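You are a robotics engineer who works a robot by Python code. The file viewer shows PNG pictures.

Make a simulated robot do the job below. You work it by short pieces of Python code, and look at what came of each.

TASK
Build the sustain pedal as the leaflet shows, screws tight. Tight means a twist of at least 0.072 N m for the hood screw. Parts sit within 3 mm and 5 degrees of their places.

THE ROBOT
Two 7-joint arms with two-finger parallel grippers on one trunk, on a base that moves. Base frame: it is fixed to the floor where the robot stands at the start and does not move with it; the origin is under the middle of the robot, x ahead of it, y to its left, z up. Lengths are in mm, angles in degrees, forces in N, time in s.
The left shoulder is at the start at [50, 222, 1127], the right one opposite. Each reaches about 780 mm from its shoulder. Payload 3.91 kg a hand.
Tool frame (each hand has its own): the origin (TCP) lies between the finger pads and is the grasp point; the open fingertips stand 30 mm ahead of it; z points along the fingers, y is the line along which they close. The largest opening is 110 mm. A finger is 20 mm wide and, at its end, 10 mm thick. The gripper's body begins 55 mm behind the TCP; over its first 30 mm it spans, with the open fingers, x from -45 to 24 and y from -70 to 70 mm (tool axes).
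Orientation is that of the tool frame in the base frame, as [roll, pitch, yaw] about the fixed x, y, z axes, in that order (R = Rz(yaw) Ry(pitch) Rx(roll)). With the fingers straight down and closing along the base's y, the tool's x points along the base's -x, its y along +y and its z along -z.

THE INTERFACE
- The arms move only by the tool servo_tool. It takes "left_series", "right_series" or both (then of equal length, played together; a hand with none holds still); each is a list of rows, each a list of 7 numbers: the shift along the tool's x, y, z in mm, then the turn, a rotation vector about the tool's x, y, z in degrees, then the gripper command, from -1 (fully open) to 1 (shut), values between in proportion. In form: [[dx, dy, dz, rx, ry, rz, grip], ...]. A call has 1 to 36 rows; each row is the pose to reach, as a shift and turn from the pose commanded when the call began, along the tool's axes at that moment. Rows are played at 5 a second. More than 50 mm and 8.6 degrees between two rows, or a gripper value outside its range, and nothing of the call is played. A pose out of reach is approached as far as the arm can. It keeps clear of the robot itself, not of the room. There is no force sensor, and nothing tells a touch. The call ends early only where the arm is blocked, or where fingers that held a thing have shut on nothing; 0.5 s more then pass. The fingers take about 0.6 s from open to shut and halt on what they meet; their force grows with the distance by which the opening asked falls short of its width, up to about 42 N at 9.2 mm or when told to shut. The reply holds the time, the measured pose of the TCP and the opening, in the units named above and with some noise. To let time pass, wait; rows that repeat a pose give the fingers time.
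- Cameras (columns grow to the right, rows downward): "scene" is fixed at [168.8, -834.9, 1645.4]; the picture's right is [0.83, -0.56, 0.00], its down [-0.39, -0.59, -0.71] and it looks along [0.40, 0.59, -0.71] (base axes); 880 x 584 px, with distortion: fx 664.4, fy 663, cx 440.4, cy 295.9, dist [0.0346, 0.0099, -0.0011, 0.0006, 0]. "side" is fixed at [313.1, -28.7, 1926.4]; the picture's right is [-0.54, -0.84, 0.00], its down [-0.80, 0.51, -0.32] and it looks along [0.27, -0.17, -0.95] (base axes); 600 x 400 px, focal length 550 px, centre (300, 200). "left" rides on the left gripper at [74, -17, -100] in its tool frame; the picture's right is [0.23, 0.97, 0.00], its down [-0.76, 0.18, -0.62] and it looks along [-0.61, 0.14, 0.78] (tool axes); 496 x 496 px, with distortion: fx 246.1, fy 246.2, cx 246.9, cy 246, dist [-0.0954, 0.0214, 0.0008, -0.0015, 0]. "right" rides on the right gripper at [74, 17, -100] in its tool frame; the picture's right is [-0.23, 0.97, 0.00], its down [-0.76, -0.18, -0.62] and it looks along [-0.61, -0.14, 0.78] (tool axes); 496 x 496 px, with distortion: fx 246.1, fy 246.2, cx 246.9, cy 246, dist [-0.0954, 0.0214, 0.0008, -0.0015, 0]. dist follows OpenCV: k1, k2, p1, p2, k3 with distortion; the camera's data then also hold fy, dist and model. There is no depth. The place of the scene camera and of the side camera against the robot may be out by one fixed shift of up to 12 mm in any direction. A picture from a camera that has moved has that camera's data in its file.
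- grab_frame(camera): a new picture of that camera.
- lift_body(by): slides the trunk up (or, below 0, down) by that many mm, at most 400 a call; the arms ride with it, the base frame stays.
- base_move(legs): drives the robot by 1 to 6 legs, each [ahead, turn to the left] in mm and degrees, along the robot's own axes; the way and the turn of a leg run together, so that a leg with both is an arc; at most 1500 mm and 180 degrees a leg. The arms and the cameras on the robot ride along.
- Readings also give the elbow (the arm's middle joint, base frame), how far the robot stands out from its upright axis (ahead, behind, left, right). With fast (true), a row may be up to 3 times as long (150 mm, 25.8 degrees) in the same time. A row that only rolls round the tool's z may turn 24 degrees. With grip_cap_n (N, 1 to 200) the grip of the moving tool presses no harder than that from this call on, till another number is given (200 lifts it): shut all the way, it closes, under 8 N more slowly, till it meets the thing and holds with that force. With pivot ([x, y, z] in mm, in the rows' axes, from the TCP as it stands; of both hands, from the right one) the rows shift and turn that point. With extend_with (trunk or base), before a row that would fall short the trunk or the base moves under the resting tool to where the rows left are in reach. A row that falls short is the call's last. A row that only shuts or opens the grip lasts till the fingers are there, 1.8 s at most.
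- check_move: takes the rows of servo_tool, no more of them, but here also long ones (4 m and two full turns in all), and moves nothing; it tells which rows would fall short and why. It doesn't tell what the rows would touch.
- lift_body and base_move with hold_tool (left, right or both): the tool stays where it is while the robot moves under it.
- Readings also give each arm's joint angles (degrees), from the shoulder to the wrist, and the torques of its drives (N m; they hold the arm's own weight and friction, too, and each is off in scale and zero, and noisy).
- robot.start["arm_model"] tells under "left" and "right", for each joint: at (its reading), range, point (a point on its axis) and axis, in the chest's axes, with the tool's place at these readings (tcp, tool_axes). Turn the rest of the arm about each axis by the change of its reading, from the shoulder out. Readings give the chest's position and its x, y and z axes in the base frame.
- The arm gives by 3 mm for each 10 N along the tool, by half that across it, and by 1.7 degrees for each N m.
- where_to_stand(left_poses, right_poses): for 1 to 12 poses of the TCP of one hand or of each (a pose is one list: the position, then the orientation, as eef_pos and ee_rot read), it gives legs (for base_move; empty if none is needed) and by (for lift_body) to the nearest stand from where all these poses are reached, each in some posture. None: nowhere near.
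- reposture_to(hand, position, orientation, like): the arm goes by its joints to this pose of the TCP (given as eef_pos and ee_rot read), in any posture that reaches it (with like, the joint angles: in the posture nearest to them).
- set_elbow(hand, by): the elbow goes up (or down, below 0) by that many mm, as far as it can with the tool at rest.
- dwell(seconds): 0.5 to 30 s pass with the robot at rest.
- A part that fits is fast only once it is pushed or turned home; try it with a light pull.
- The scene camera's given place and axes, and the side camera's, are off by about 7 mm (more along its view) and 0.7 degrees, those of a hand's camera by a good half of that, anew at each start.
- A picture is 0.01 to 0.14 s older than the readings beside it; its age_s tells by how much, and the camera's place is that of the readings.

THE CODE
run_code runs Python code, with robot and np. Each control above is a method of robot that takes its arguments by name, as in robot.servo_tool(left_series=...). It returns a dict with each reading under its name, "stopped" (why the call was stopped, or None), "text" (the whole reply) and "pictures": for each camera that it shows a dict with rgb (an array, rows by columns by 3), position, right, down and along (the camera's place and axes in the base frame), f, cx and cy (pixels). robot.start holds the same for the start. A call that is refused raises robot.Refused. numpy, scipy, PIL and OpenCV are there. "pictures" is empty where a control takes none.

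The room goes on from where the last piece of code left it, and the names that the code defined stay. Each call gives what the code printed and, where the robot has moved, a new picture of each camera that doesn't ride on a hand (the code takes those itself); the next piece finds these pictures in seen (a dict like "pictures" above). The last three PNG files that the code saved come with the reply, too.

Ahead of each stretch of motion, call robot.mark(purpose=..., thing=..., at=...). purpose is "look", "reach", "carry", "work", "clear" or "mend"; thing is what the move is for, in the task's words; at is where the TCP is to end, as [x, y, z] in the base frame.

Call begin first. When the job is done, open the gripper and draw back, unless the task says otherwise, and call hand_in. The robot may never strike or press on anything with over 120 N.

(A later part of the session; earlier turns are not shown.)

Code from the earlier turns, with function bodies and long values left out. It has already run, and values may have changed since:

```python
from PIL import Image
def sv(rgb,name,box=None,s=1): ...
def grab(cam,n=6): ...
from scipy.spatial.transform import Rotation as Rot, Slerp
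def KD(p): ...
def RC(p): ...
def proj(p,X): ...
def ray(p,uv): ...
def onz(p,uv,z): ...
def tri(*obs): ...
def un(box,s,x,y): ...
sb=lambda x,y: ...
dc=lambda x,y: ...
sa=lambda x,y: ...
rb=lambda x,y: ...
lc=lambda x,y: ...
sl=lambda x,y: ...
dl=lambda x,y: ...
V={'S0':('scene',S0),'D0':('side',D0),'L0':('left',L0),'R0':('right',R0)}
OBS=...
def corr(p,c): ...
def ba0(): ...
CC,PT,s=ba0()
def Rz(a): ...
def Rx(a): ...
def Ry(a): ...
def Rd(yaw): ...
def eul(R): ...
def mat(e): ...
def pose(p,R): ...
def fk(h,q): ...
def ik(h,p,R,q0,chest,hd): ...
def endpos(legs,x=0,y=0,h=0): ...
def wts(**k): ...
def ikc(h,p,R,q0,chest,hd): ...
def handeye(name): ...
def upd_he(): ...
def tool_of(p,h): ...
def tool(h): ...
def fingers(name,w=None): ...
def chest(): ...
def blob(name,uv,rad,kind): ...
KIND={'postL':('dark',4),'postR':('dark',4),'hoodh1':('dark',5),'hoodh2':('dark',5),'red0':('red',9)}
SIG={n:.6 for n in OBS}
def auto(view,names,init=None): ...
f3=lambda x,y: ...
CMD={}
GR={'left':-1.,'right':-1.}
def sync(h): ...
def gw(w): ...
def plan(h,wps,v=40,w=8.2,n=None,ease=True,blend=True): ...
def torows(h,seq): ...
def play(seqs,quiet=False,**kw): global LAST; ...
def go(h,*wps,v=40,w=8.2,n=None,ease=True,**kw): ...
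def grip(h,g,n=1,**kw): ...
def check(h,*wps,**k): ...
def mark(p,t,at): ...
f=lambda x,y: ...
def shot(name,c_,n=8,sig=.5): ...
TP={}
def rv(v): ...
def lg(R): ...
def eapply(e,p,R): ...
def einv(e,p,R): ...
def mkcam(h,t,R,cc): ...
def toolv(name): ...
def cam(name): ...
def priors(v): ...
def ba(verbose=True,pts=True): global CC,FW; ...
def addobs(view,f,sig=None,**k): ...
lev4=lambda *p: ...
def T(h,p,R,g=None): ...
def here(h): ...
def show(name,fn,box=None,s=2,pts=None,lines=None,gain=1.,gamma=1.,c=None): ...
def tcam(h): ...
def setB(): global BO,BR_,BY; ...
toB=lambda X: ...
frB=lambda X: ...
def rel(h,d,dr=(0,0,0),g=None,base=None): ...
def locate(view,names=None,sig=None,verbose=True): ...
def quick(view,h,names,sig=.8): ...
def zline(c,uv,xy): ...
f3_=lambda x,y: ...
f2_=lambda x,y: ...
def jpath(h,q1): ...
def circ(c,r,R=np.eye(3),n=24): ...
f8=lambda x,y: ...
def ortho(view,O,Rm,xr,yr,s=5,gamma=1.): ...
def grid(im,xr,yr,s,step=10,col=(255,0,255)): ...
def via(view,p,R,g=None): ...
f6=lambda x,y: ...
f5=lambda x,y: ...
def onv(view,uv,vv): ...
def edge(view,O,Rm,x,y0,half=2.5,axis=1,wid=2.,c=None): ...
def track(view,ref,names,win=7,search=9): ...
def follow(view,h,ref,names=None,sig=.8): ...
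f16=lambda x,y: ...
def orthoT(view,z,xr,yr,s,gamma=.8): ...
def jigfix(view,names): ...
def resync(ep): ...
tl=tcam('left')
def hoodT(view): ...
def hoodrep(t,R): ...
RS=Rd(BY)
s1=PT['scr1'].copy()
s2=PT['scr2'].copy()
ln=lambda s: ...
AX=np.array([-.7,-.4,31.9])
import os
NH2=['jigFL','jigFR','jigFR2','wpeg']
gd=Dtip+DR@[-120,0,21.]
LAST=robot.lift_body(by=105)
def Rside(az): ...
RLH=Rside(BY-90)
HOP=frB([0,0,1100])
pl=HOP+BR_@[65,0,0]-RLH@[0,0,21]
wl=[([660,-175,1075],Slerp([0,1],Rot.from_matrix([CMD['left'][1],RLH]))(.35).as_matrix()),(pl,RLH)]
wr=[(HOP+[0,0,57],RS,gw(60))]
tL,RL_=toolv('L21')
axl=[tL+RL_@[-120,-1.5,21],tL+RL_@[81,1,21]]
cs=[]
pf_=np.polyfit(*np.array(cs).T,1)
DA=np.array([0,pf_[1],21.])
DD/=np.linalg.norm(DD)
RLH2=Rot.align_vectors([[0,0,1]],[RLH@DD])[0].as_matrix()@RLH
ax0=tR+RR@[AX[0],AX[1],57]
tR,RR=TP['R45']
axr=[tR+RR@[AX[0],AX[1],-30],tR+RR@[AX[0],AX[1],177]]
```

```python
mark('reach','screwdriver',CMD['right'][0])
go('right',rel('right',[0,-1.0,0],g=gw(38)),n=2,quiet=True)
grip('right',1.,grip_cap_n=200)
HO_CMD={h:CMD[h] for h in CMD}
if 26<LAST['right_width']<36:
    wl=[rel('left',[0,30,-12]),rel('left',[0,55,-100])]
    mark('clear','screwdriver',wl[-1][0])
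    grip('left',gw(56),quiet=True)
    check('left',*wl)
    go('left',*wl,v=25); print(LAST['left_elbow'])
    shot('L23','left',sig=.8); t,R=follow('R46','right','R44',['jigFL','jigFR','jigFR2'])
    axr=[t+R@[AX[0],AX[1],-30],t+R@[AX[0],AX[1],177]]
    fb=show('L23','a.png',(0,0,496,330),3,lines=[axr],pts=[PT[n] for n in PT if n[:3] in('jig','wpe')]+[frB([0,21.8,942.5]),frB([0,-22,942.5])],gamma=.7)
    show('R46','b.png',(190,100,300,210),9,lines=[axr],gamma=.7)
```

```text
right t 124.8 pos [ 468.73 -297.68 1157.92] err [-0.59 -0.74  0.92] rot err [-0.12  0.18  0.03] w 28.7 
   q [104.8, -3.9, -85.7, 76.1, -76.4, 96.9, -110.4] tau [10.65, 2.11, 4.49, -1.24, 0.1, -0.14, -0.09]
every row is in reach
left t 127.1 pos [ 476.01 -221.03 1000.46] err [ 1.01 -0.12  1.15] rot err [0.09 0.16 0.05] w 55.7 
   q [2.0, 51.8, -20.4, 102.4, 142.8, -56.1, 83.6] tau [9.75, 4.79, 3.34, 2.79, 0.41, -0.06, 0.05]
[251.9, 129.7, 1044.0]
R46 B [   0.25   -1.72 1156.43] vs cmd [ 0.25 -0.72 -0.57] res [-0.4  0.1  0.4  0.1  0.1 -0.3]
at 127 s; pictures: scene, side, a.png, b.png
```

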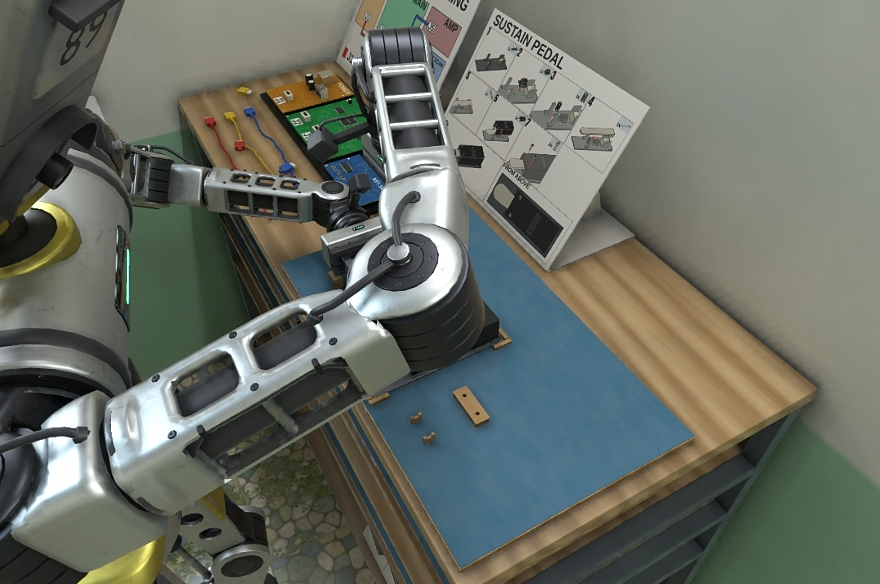

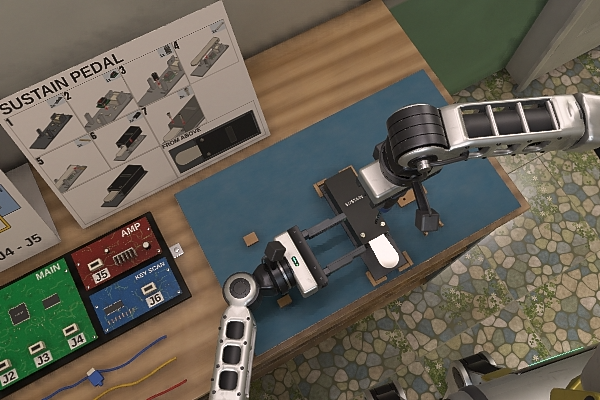

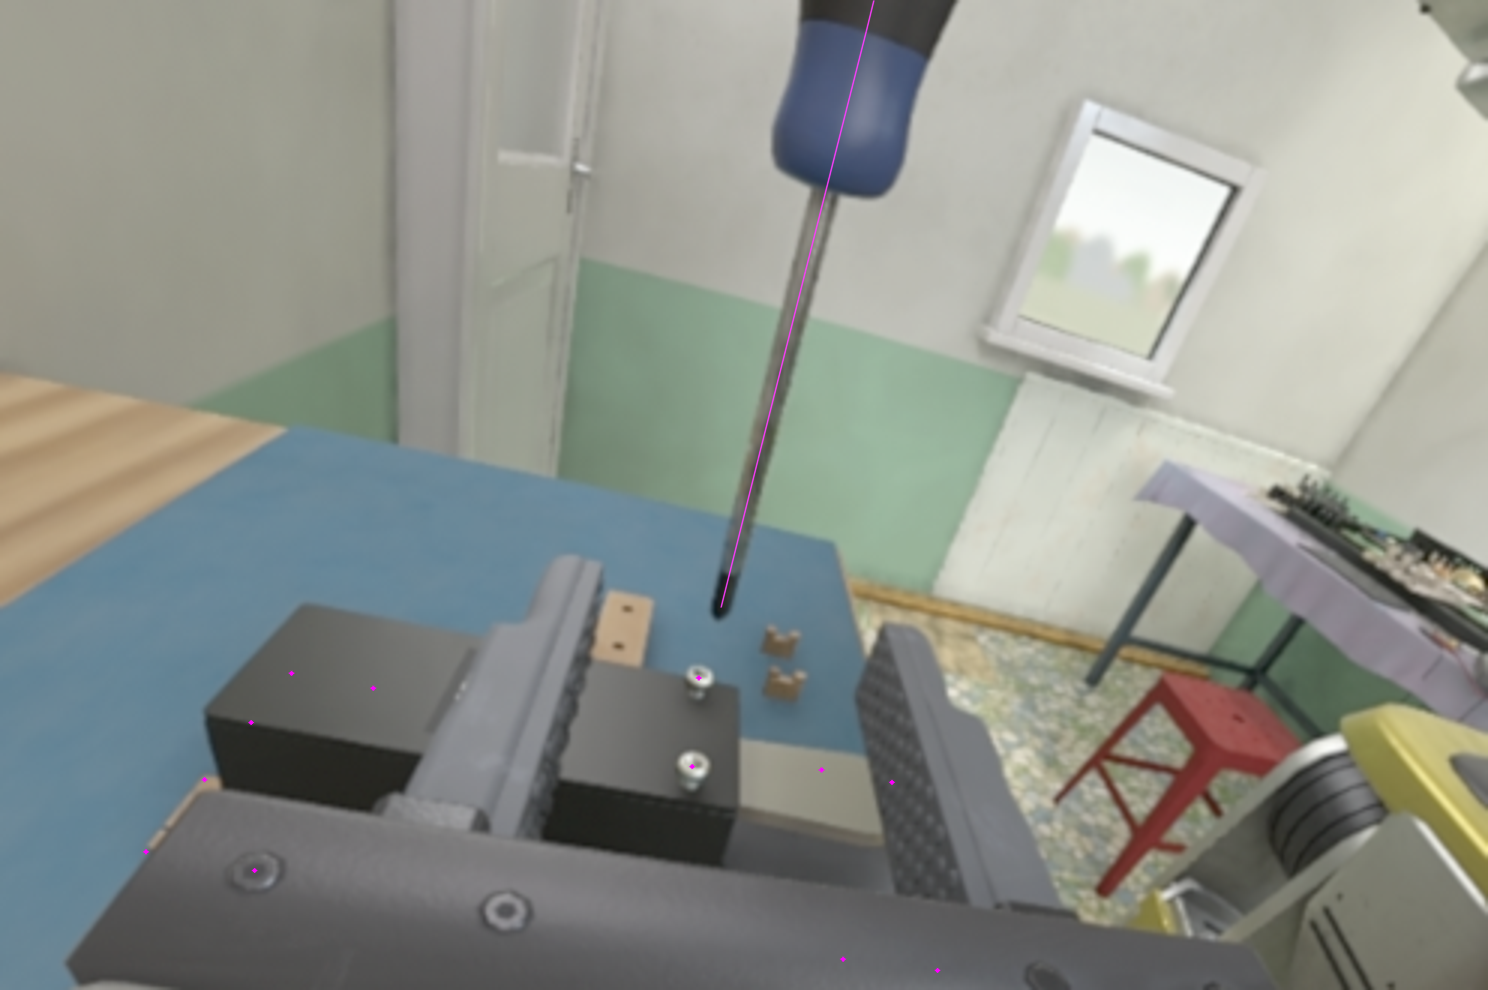

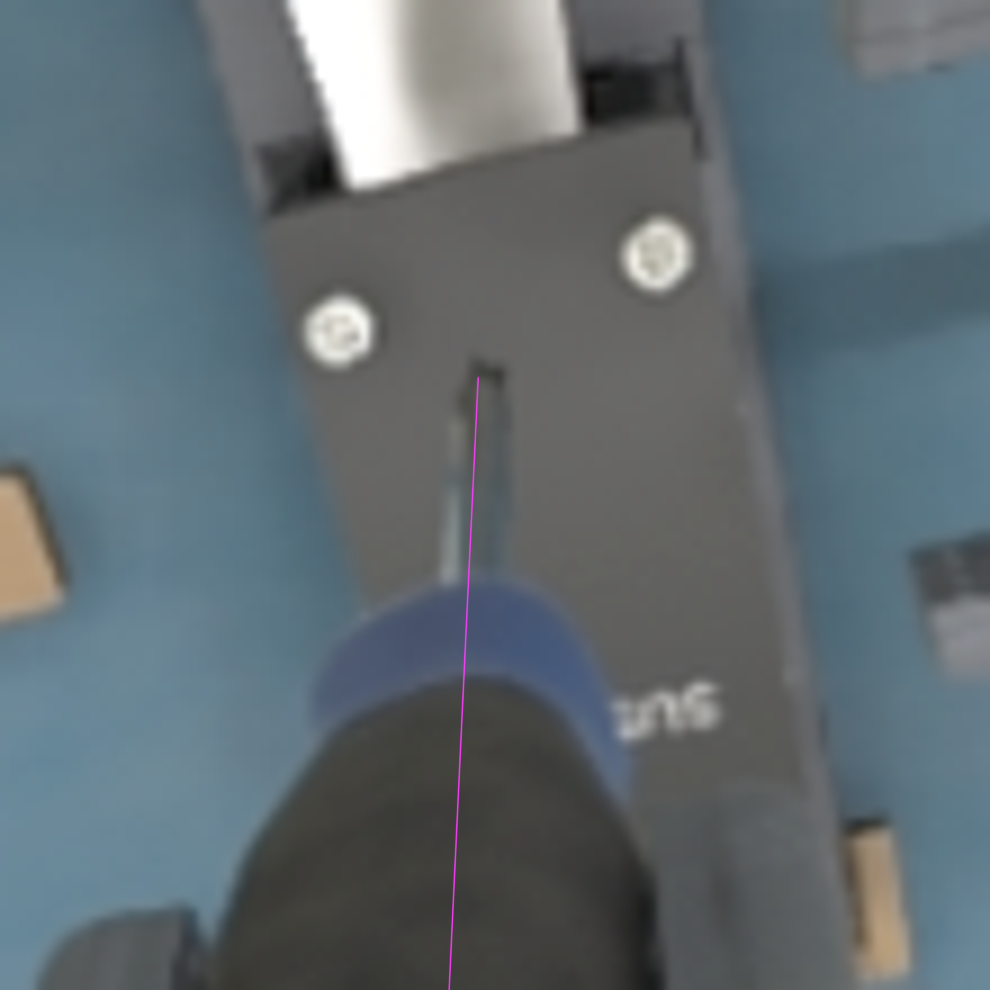

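```python
PT['sL']=frB([0,21.8,942.4]); PT['sR']=frB([0,-22,942.4])
for n in ('sL','sR'): OBS[n]={}; SIG[n]=.3; KIND[n]=('light',7)
c=cam('R43'); 
for n in ('sL','sR'):
    u=blob('R43',proj(c,PT[n])[0],10,'light'); print(n,toB(onz(c,u,942.0)))
fa=show('L23','a.png',(195,180,285,275),11,gamma=.8)
TIP=np.array([-.7,.4,179.])
Y0=BY+48
mark('carry','screwdriver',PT['sR']+[0,0,179])
R_=Rd(Y0); e=via('R46',PT['sR']+[0,0,4]-R_@TIP,R_)
go('right',(e[0]+[0,0,12],rv([0,0,-8])@e[1]),e,v=8)
shot('L24','left',sig=.8); shot('R47','right',sig=.8); auto('R47',['sL']); t,R=locate('R47')
print(LAST['text'].split('right joints allow')[-1][:60])
fc=show('L24','b.png',(195,180,285,275),11,gamma=.8)
fd=show('R47','c.png',(205,105,295,185),11,gamma=.7,pts=[t+R@TIP,PT['sR']])
```

```text
sL [ -0.46  21.82 942.  ]
sR [ -0.25 -22.11 942.  ]
right t 129.0 pos [ 467.63 -318.08 1127.03] err [ 0.11 -0.15  1.06] rot err [-0.07  0.15  0.17] w 28.7 
   q [99.5, 0.4, -85.1, 81.9, -81.4, 96.2, -157.3] tau [10.62, 1.65, 4.68, -0.83, -0.02, -0.08, -0.07]
R47 sL [-0.3 -0. ]; 
R47 B [  -0.63  -21.91 1127.55] vs cmd [-0.21  0.16  1.58] res [ 0. -0.]
 a turn about the tool's z of: [360.0, -10.0]
trunk travel l
at 129 s; pictures: scene, side, a.png, b.png, c.png
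```

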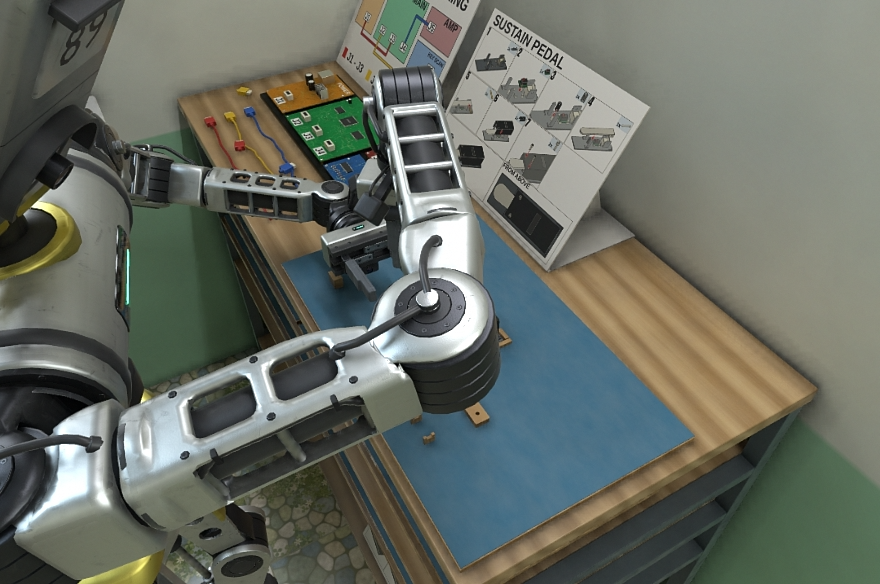

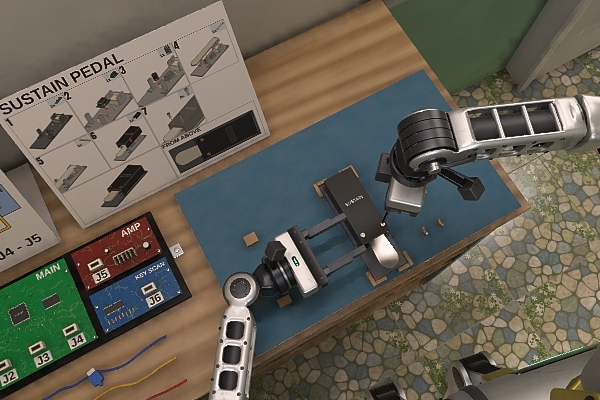

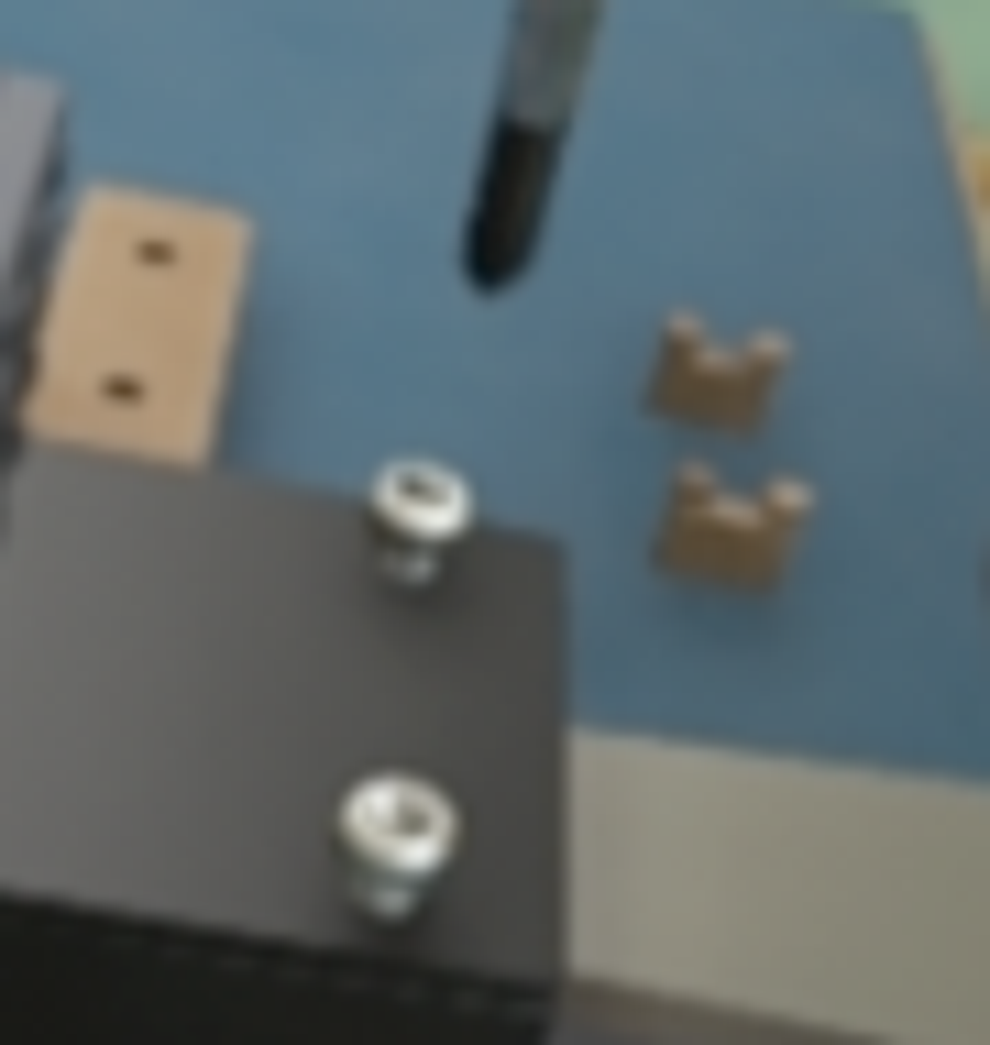

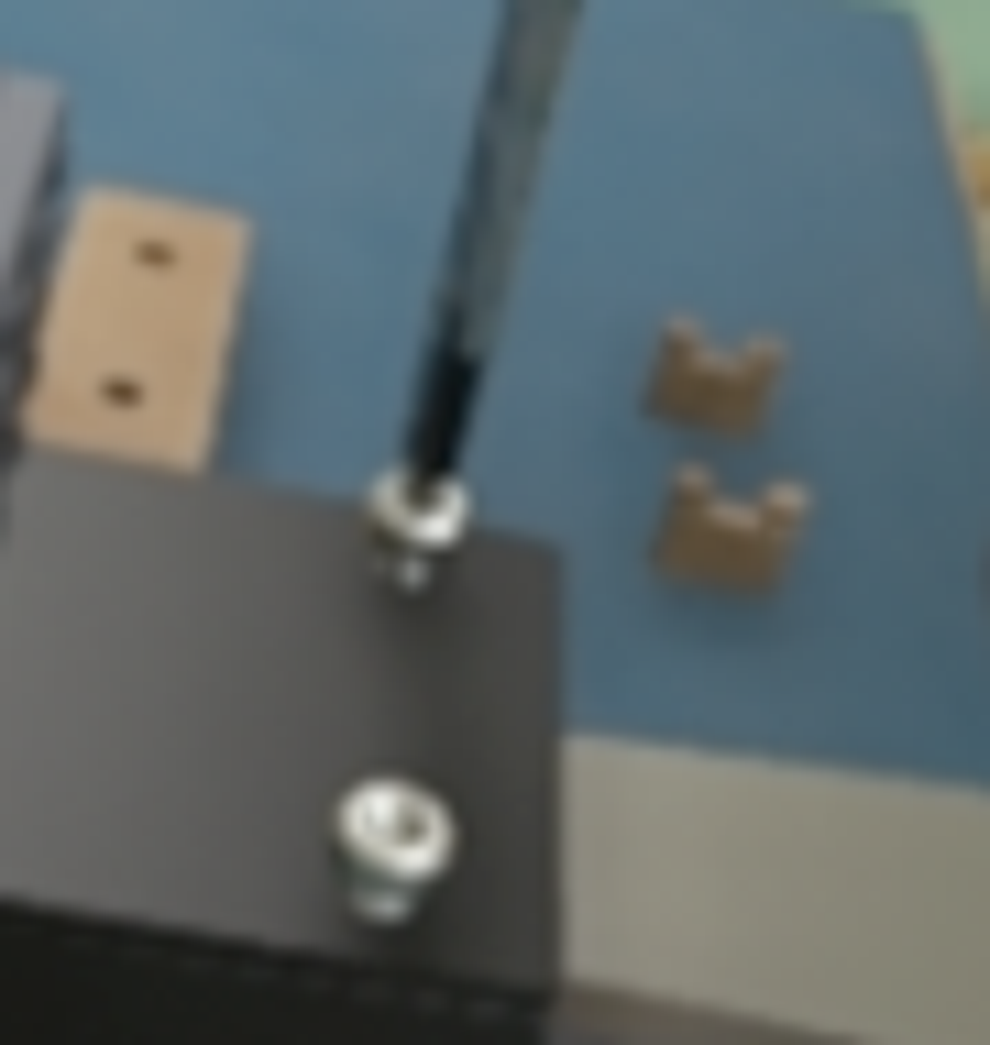

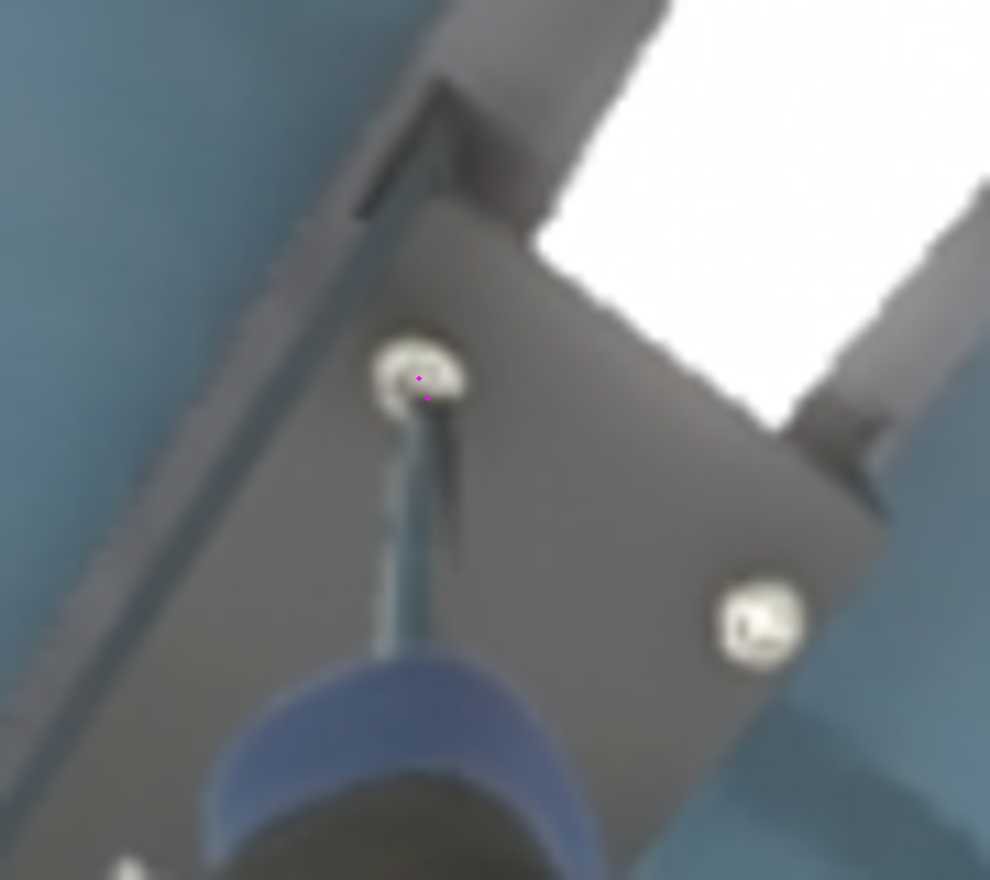

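```python
PT['sL']=frB([-.1,21.8,942.4]); PT['sR']=frB([-.05,-22.05,942.4])
for n,p in (('hh1',s1),('hh2',s2)): OBS[n]={}; SIG[n]=.3; KIND[n]=('dark',4)
PT['hh1']=tri((cam('R40'),f16(420,560)),(cam('R31'),f16(315,578)))[0]; PT['hh2']=onz(cam('R40'),f16(338,577),PT['hh1'][2]); print(toB(PT['hh1']),toB(PT['hh2']))
addobs('L23',fa,sR=(423,492),sL=(401,815),hh1=(123,388),hh2=(155,251)); locate('L23')
addobs('L24',fc,sR=(419,500),sL=(396,821),hh1=(121,392),hh2=(153,254)); locate('L24')
X,e=tri((cam('L23'),fa(488,295)),(cam('R46'),un((190,100),9,488,372))); t,R=TP['R46']; print(e,toB(X),R.T@(X-t))
X,e=tri((cam('L24'),fc(423,490)),(cam('R47'),fd(431,400))); t,R=TP['R47']; print(e,toB(X),R.T@(X-t))
print(toB(zline(cam('L23'),fa(530,122),frB([1,1.5,0]))),toB(zline(cam('L24'),fc(455,352),frB([0,-19,0]))))
print('shank foot',toB(zline(cam('L23'),fa(385,922),frB([0,24.3,0]))),toB(zline(cam('L23'),fa(405,592),frB([0,-19.5,0]))))
```

```text
[ 30.17 -97.99 898.58] [  30.17 -131.8   898.58]
L23 B [  1.    75.92 998.35] vs cmd [ 0.31  0.69 -0.96] res [-0.1  0.  -0.   0.   0.   0.1  0.2  0. ]
L24 B [  0.7   75.56 998.99] vs cmd [ 0.02  0.32 -0.32] res [-0.1  0.2 -0.  -0.1 -0.   0.   0.2  0. ]
[array([-0.4, -0.2]), array([ 0. , -0.4])] [  1.1   -1.41 974.56] [ -1.32   0.68 181.87]
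[array([-0.3, -0.1]), array([ 0.2, -0.2])] [  0.25 -20.03 944.79] [ -1.78   0.72 182.76]
[  1.18   1.48 990.3 ] [  0.27 -19.03 959.45]
shank foot [ -0.77  24.4  933.86] [ -0.43 -19.46 933.31]
at 129 s; pictures: none, as the robot has not moved
```

```python
TIP=np.array([-1.5,.7,182.3])
mark('work','hood screw',PT['sR']+[0,0,178])
go('right',rel('right',[-.2,-1.7,-1]),rel('right',[-.2,-1.7,-7.5]),v=2.2)
kk=[48]
def look(scr,other,fn='a.png',extra=None):
    k=kk[0]; kk[0]+=1; Lv,Rv=f'L{k}',f'R{k}'
    shot(Lv,'left',sig=.8); TP[Lv]=TP['L24']; track(Lv,'L23',['hh1','hh2','hoodFL'],search=4); locate(Lv,verbose=False)
    shot(Rv,'right',sig=2); (a,A),(b,B)=priors(Rv); TP[Rv]=((a+b)/2,Rot.from_matrix([A,B]).mean().as_matrix())
    t,R=TP[Rv]; print(k,'tcp',toB(t),'lag',(t-CMD['right'][0])@BR_,'tip',toB(t+R@TIP),'roll err',lg(CMD['right'][1].T@R)[2].round(2),'tau7',LAST['right_joint torques'][6])
    u=proj(cam('L24'),PT[scr])[0].round(); show(Lv,'t.png',(u[0]-18,u[1]-28,u[0]+18,u[1]+16),14,gamma=.8,lines=[circ(PT[scr],4.5)]); A_=np.array(Image.open('t.png'))
    show(Rv,'t.png',(226,122,262,166),14,gamma=.8); B_=np.array(Image.open('t.png')); os.remove('t.png'); sv(np.hstack([A_,B_]),fn); return Lv,Rv
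PT['hoodFL']=frB([-14.5,29.6,936.5]); OBS['hoodFL']={}; SIG['hoodFL']=.3
look('sR','sL')
```

```text
right t 130.4 pos [ 466.29 -317.95 1123.32] err [-0.91  1.67  4.85] rot err [ 0.05 -0.12  0.02] w 28.7 
   q [99.1, 0.8, -85.4, 82.6, -81.8, 95.7, -157.0] tau [8.35, 0.17, 2.81, -0.29, 0.12, -0.06, -0.01]
48 tcp [  -1.89  -22.81 1123.71] lag [-1.27  0.97  5.24] tip [ -0.44 -20.8  941.42] roll err -0.03 tau7 -0.01
at 130 s; pictures: scene, side, a.png
```

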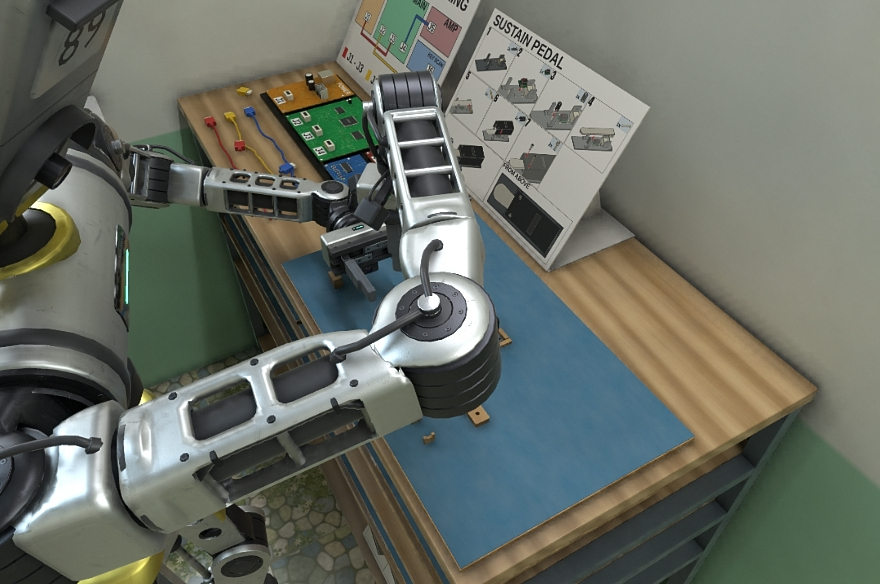

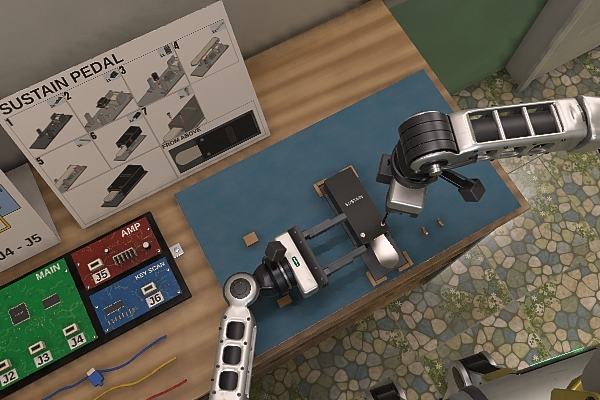

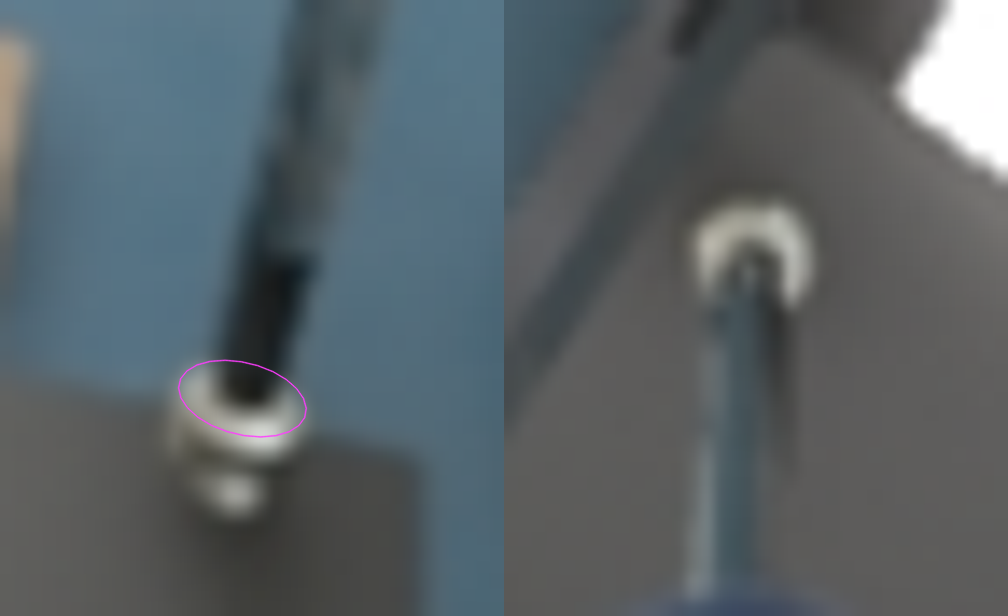

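```python
print(LAST['text'])
print(CMD['right'], GR)
print(look('sR','sL'))
```

```text
t: 130.4
left_eef_pos: [474.2, -222.6, 1001.6]
left_ee_rot: [95.9, -89.3, -9.7]
left_width: 55.7
left_joint angles: [2.0, 51.9, -20.4, 102.6, 142.8, -55.9, 83.7]
left_joint torques: [8.61, 5.0, 3.71, 2.85, 0.41, -0.13, 0.05]
left_elbow: [251.9, 129.7, 1044.0]
right_eef_pos: [465.7, -319.2, 1124.1]
right_ee_rot: [-179.8, 0.3, -135.8]
right_width: 28.7
right_joint angles: [99.1, 0.8, -85.4, 82.6, -81.8, 95.7, -157.0]
right_joint torques: [8.35, 0.17, 2.81, -0.29, 0.12, -0.06, -0.01]
right_elbow: [338.4, -573.7, 1281.0]
right joints allow a turn about the tool's z of: [360.0, -10.0]
trunk travel left (down, up): [-474.0, 8.0]
robot x, y, heading: [57.9, -283.4, -15.3]
stands out: [461.0, 293.0, 525.0, 293.0]
chest position: [59.9, -285.1, 1233.4]
chest axes: [[0.9641, -0.2656, 0.0006], [0.2656, 0.9641, 0.0002], [-0.0006, 0.0, 1.0]]
(array([ 467.2 , -319.62, 1118.47]), array([[-0.72, -0.7 ,  0.  ],
       [-0.7 ,  0.72,  0.  ],
       [-0.  , -0.  , -1.  ]])) {'left': -0.018181818181818077, 'right': 1.0}
49 tcp [  -1.89  -22.81 1123.71] lag [-1.27  0.97  5.24] tip [ -0.44 -20.8  941.42] roll err -0.03 tau7 -0.01
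('L49', 'R49')
at 130 s; pictures: a.png
```

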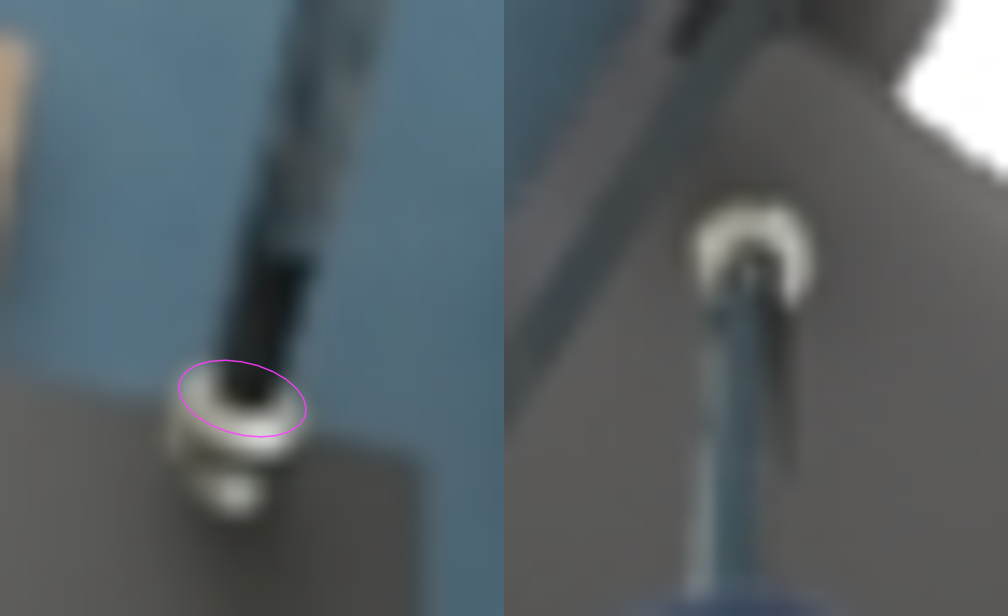

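```python
r=robot.grab_frame(camera='right'); print(r.keys()); print(r['text'])
r=robot.check_move(right_series=[[0,0,0,0,0,1,1]]); print(r.keys()); print(r['text'])
show('R49','b.png',(150,100,350,400),3,gamma=.8)
show('L49','c.png',(100,0,400,330),3,gamma=.8)
import os; print(sorted(os.listdir('.')))
```

```text
dict_keys(['stopped', 'text', 'taken', 'pictures'])
taken
dict_keys(['stopped', 'text', 'every row is in reach', 'pictures'])
every row is in reach
['.link', '.mark', '.new', '.shown', 'a.png', 'b.png', 'c.png', 'now.json', 'pics', 'printed.txt']
at 130 s; pictures: scene, side, b.png, c.png
```

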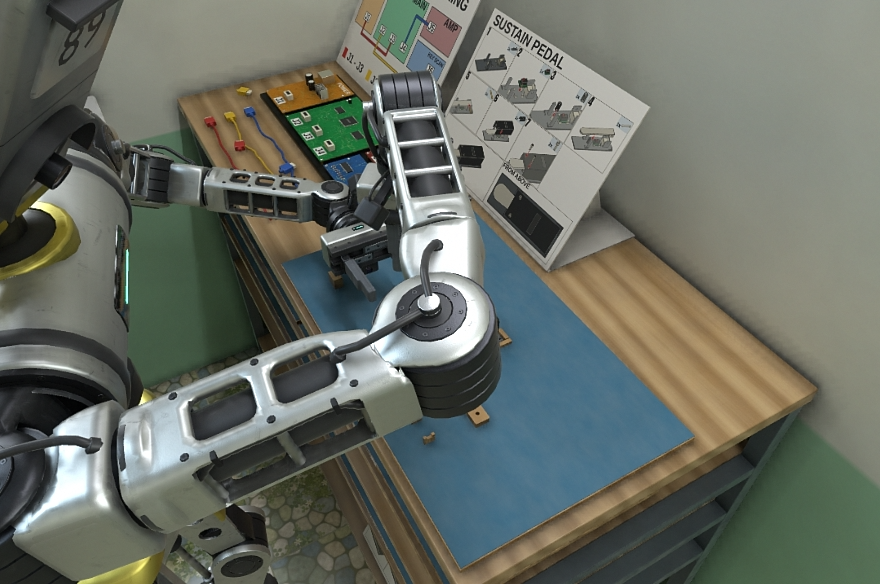

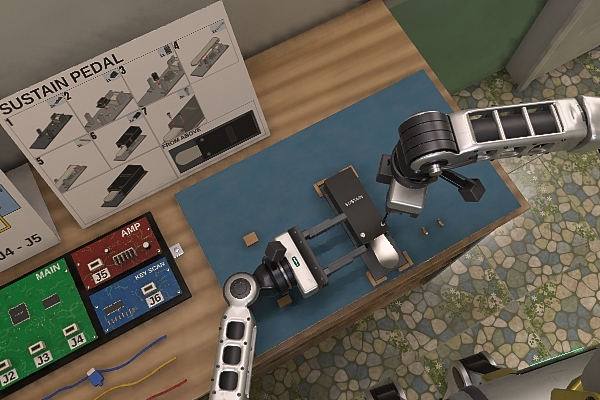

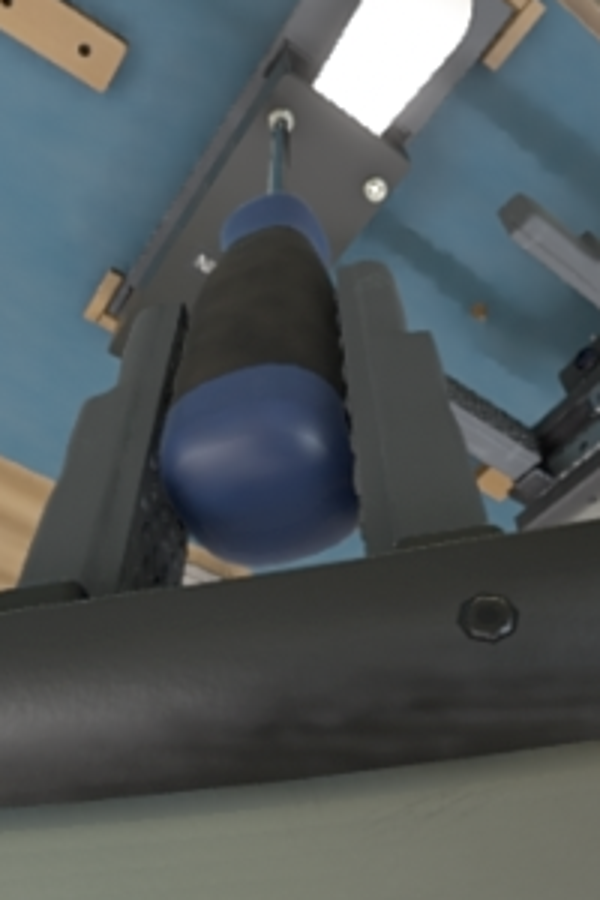

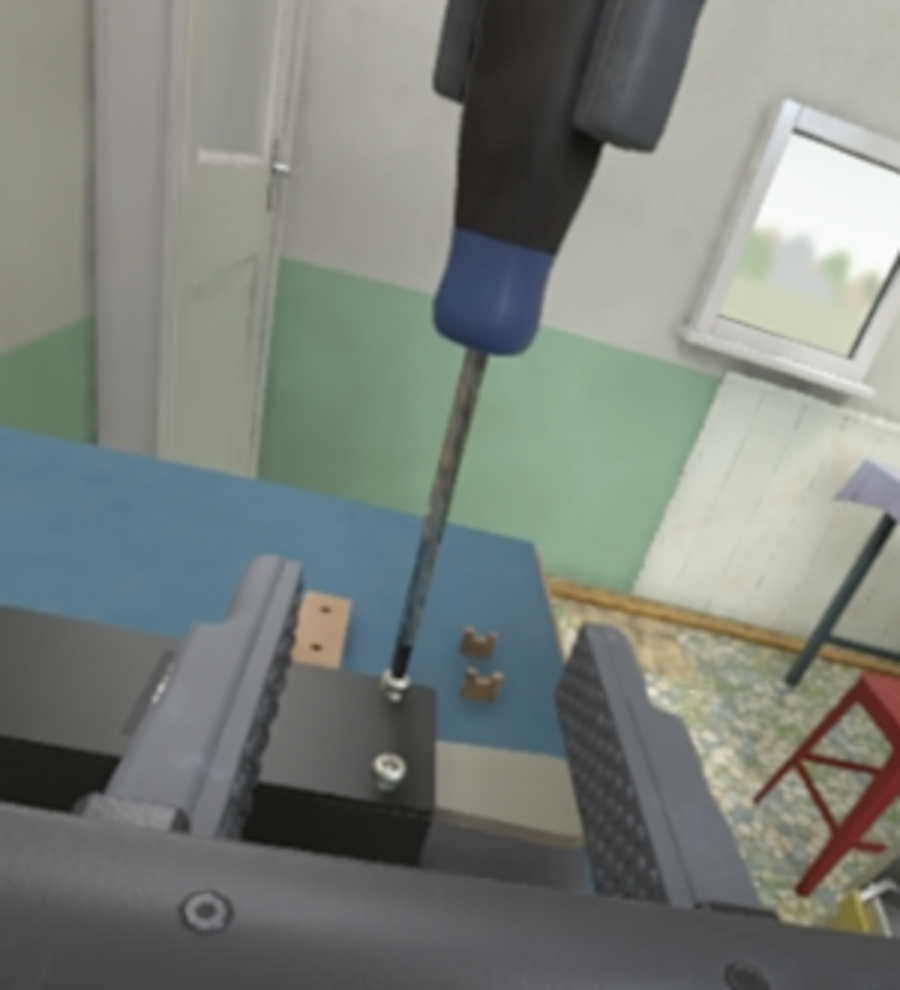

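```python
ECC=np.array([-.8,1.1,0])
TL=[]
def twist(deg,dz=0,step=23,quiet=False,ease=True,**kw):
    p0,R0=CMD['right']; m=int(np.ceil(abs(deg)/step+(1 if ease and abs(deg)>2*step else 0)-1e-6)); st=np.ones(m)
    if ease and m>3: st[0]=st[-1]=.5
    f=np.cumsum(st)/st.sum(); seq=[]
    for a in f:
        R=R0@Rz(deg*a); seq.append((p0+R0@ECC-R@ECC+[0,0,dz*a],R,GR['right']))
    try: r=play({'right':seq},quiet=True,**kw)
    except robot.Refused as e:
        print('refused:',e); return None
    p,R=tool('right'); e=lg(CMD['right'][1].T@R)
    TL.append((r['t'],r['right_joint angles'][6],r['right_joint torques'][6],e[2],p[2],CMD['right'][0][2]))
    if not quiet: print('t',r['t'],'q7',r['right_joint angles'][6],'tau',r['right_joint torques'],'rot err',e.round(2),'z',round(p[2],1),r['right_eef_pos'][2],'cmd z',CMD['right'][0][2].round(1),'w',r['right_width'])
    return r
print(Rz(90).round(2))
```

```text
[[ 0. -1.  0.]
 [ 1.  0.  0.]
 [ 0.  0.  1.]]
at 130 s; pictures: none, as the robot has not moved
```

```python
mark('work','hood screw (right), with the screwdriver',CMD['right'][0])
r=twist(135)
if r: print(look('sR','sL'))
```

```text
t 132.1 q7 -23.4 tau [8.87, 1.48, 3.33, -1.73, -0.14, -0.14, -0.02] rot err [-0.35  0.06 -0.44] z 1122.1 1122.8 cmd z 1118.5 w 28.7
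50 tcp [  -1.98  -22.54 1122.47] lag [ 0.06 -0.84  4.  ] tip [  0.05 -23.34 940.18] roll err -0.44 tau7 -0.02
('L50', 'R50')
at 132 s; pictures: scene, side, a.png
```

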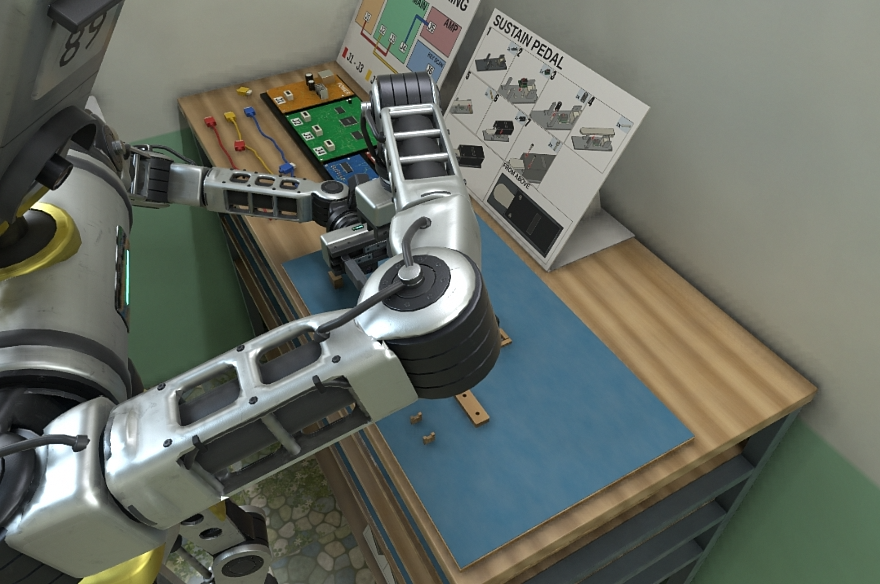

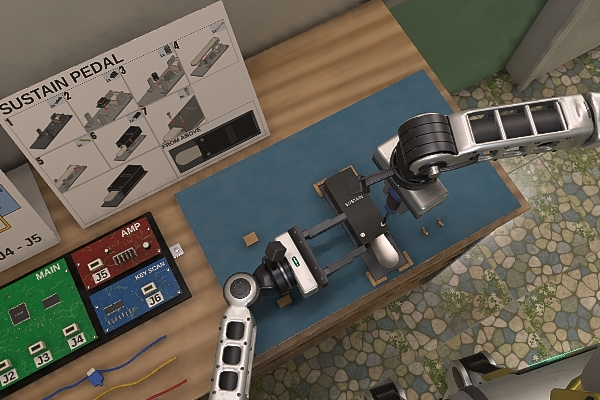

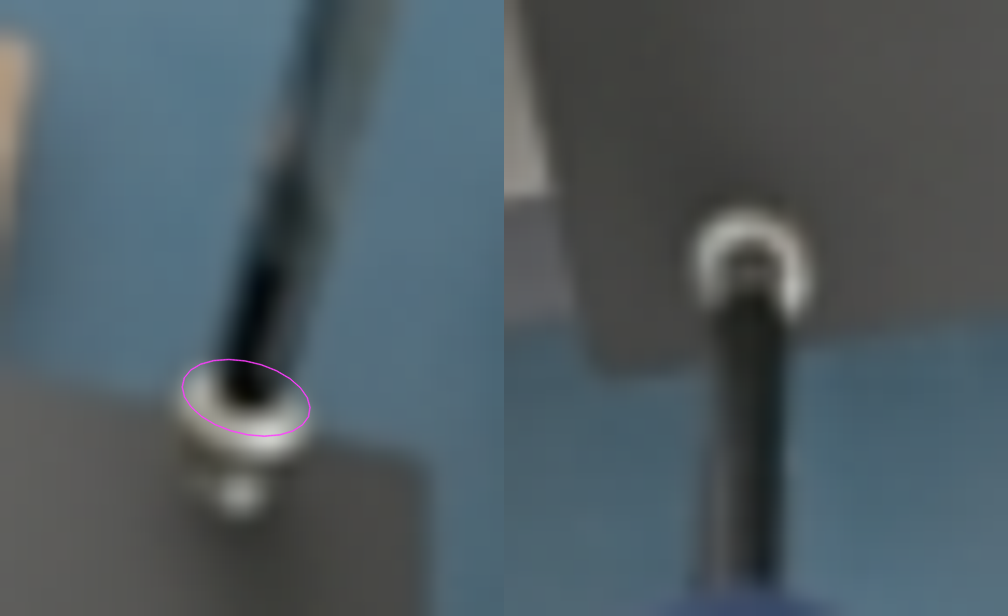

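```python
from scipy.optimize import least_squares
from scipy.ndimage import map_coordinates
def gray(v): return V[v][1]['rgb'].astype(float)[...,0]
def shift(v,ref,mask):
    a,b=gray(ref),gray(v); ys,xs=np.nonzero(mask); t=a[ys,xs]
    def f(x): return map_coordinates(b,[ys+x[1],xs+x[0]],order=3)*x[2]+x[3]-t
    s=least_squares(f,[0,0,1,0],diff_step=None,x_scale=[1,1,.1,10]); return s.x[:2],np.sqrt(np.mean(s.fun**2))
YY,XX=np.mgrid[:496,:496]
def disk(u,r): return (XX-u[0])**2+(YY-u[1])**2<r*r
def headh(v,scr,ref):
    u=proj(cam(ref),PT[scr])[0]; dz=proj(cam(ref),PT[scr]+[0,0,-1])[0]-u; du=proj(cam(ref),PT[scr]+BR_[:,0])[0]-u
    m=disk(u+dz*1.0,6)&(((XX-u[0])*dz[0]+(YY-u[1])*dz[1])/np.linalg.norm(dz)>1.2)&(((XX-u[0])*dz[0]+(YY-u[1])*dz[1])/np.linalg.norm(dz)<5.5)
    s,e=shift(v,ref,m)
    m0=np.zeros((496,496),bool); m0[196:226,205:221]=True; m0[205:236,252:270]=True
    s0,e0=shift(v,ref,m0); d=np.linalg.solve(np.c_[du,dz],s-s0)
    print(v,scr,'du %.2f sunk %.2f mm'%tuple(d),'res %.1f'%e,'cam shift',s0.round(2)); return d
for v in ('L48','L49','L50'): headh(v,'sR','L48'); headh(v,'sL','L48')
print([k for k in V if k.startswith('L')])
headh('L48','sR','L24')
```

```text
L48 sR du -0.00 sunk 0.00 mm res 0.0 cam shift [0. 0.]
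L48 sL du -0.00 sunk 0.00 mm res 0.0 cam shift [0. 0.]
L49 sR du 0.00 sunk -0.00 mm res 0.5 cam shift [ 0. -0.]
L49 sL du 0.01 sunk -0.00 mm res 0.5 cam shift [ 0. -0.]
L50 sR du -0.26 sunk 0.14 mm res 8.0 cam shift [0.13 0.01]
L50 sL du -0.05 sunk -0.08 mm res 4.6 cam shift [0.13 0.01]
['L0', 'L1', 'L2', 'L3', 'L4', 'L5', 'L6', 'L7', 'L8', 'L9', 'L10', 'L11', 'L12', 'L13', 'L14', 'L15', 'L16', 'L17', 'L18', 'L19', 'L20', 'L21', 'L22', 'L23', 'L24', 'L48', 'L49', 'L50']
L48 sR du 0.54 sunk 0.02 mm res 10.3 cam shift [-0.59  0.1 ]
at 132 s; pictures: none, as the robot has not moved
```

```python
r=twist(180,dz=-.5)
Lv,Rv=look('sR','sL'); headh(Lv,'sR','L48'); headh(Lv,'sL','L48'); print(r['text'])
```

```text
t 134.3 q7 149.9 tau [8.76, 2.04, 2.59, -3.06, -0.25, 0.0, 0.0] rot err [-0.18 -0.15 -0.25] z 1123.0 1121.1 cmd z 1118.0 w 28.7
51 tcp [  -0.05  -23.18 1122.06] lag [-0.29  0.01  4.09] tip [ -0.59 -21.13 939.77] roll err -0.25 tau7 0.0
L51 sR du -0.07 sunk 0.74 mm res 10.3 cam shift [0.07 0.06]
L51 sL du -0.02 sunk -0.03 mm res 3.7 cam shift [0.07 0.06]
t: 134.3
left_eef_pos: [474.4, -222.6, 1001.8]
left_ee_rot: [98.9, -89.3, -12.5]
left_width: 55.7
left_joint angles: [2.0, 52.0, -20.4, 102.6, 142.8, -55.9, 83.7]
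left_joint torques: [8.9, 4.41, 3.45, 2.36, 0.37, -0.13, 0.04]
left_elbow: [254.2, 129.9, 1043.0]
right_eef_pos: [467.8, -319.0, 1121.1]
right_ee_rot: [-179.8, 0.1, -90.6]
right_width: 28.7
right_joint angles: [119.1, -2.0, -109.7, 82.1, -57.3, 75.8, 149.9]
right_joint torques: [8.76, 2.04, 2.59, -3.06, -0.25, 0.0, 0.0]
right_elbow: [307.1, -551.7, 1371.1]
right joints allow a turn about the tool's z of: [40.0, -330.0]
trunk travel left (down, up): [-474.0, 8.0]
robot x, y, heading: [57.9, -283.4, -15.3]
stands out: [463.0, 293.0, 525.0, 293.0]
chest position: [59.0, -284.6, 1232.2]
chest axes: [[0.9641, -0.2656, 0.0004], [0.2656, 0.9641, 0.0003], [-0.0005, -0.0002, 1.0]]
at 134 s; pictures: scene, side, a.png
```

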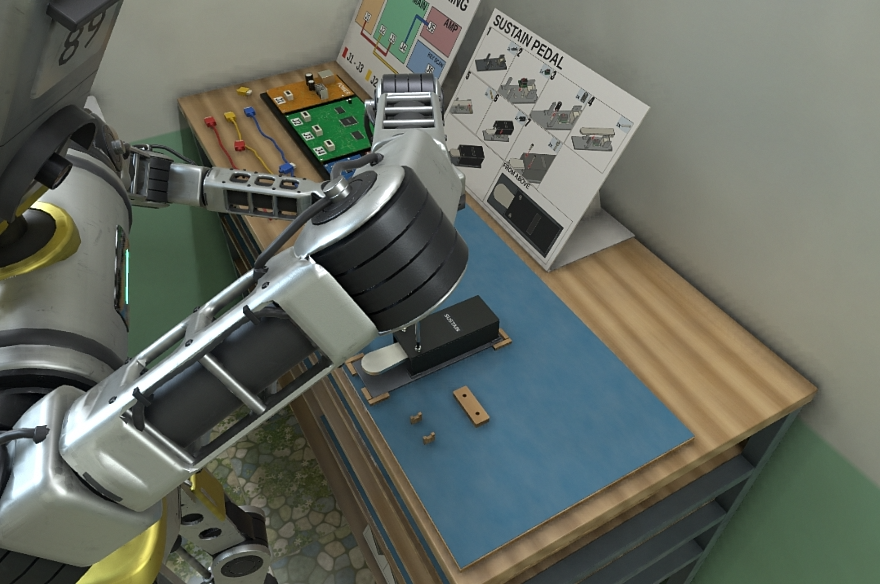

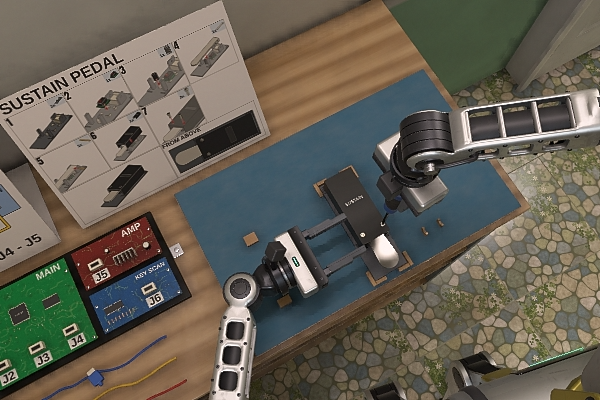

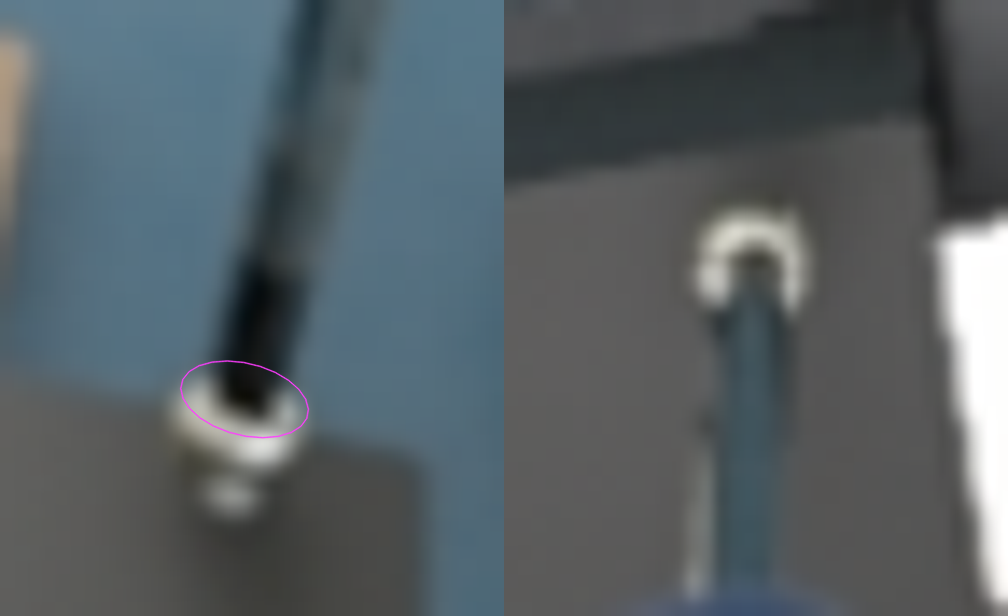

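```python
def rollseq(p0,R0,deg,step=23,dp=(0,0,0),ease=True):
    m=int(np.ceil(abs(deg)/step+(1 if ease and abs(deg)>2*step else 0)-1e-6)); st=np.ones(m)
    if ease and m>3: st[0]=st[-1]=.5
    out=[]
    for a in np.cumsum(st)/st.sum():
        R=R0@Rz(deg*a); out.append((p0+R0@ECC-R@ECC+np.array(dp)*a,R,GR['right']))
    return out
def windback(deg=270,up=10):
    p0,R0=CMD['right']; g=GR['right']
    seq=[(p0+[0,0,up*.6],R0,g),(p0+[0,0,up],R0,g)]+rollseq(p0+[0,0,up],R0,-deg)
    return play({'right':seq})
mark('work','hood screw (right), with the screwdriver',CMD['right'][0]+[0,0,10])
r=windback()
Lv,Rv=look('sR','sL'); headh(Lv,'sR','L48'); headh(Lv,'sR','L24');
```

```text
right t 137.8 pos [ 467.57 -319.47 1127.98] err [ 1.38 -0.11  0.01] rot err [ 0.21 -0.21  0.28] w 28.7 
   q [100.7, 0.9, -86.0, 82.4, -80.3, 95.3, -112.6] tau [10.51, 1.2, 5.0, -1.33, 0.17, 0.04, -0.06]
52 tcp [  -0.59  -23.78 1128.24] lag [ 1.06 -0.2   0.27] tip [  2.04 -22.1  945.96] roll err -0.31 tau7 -0.06
L52 sR du -0.10 sunk 0.41 mm res 11.0 cam shift [ 0.29 -0.  ]
L52 sR du 0.47 sunk 0.51 mm res 13.3 cam shift [-0.3   0.09]
at 138 s; pictures: scene, side, a.png
```

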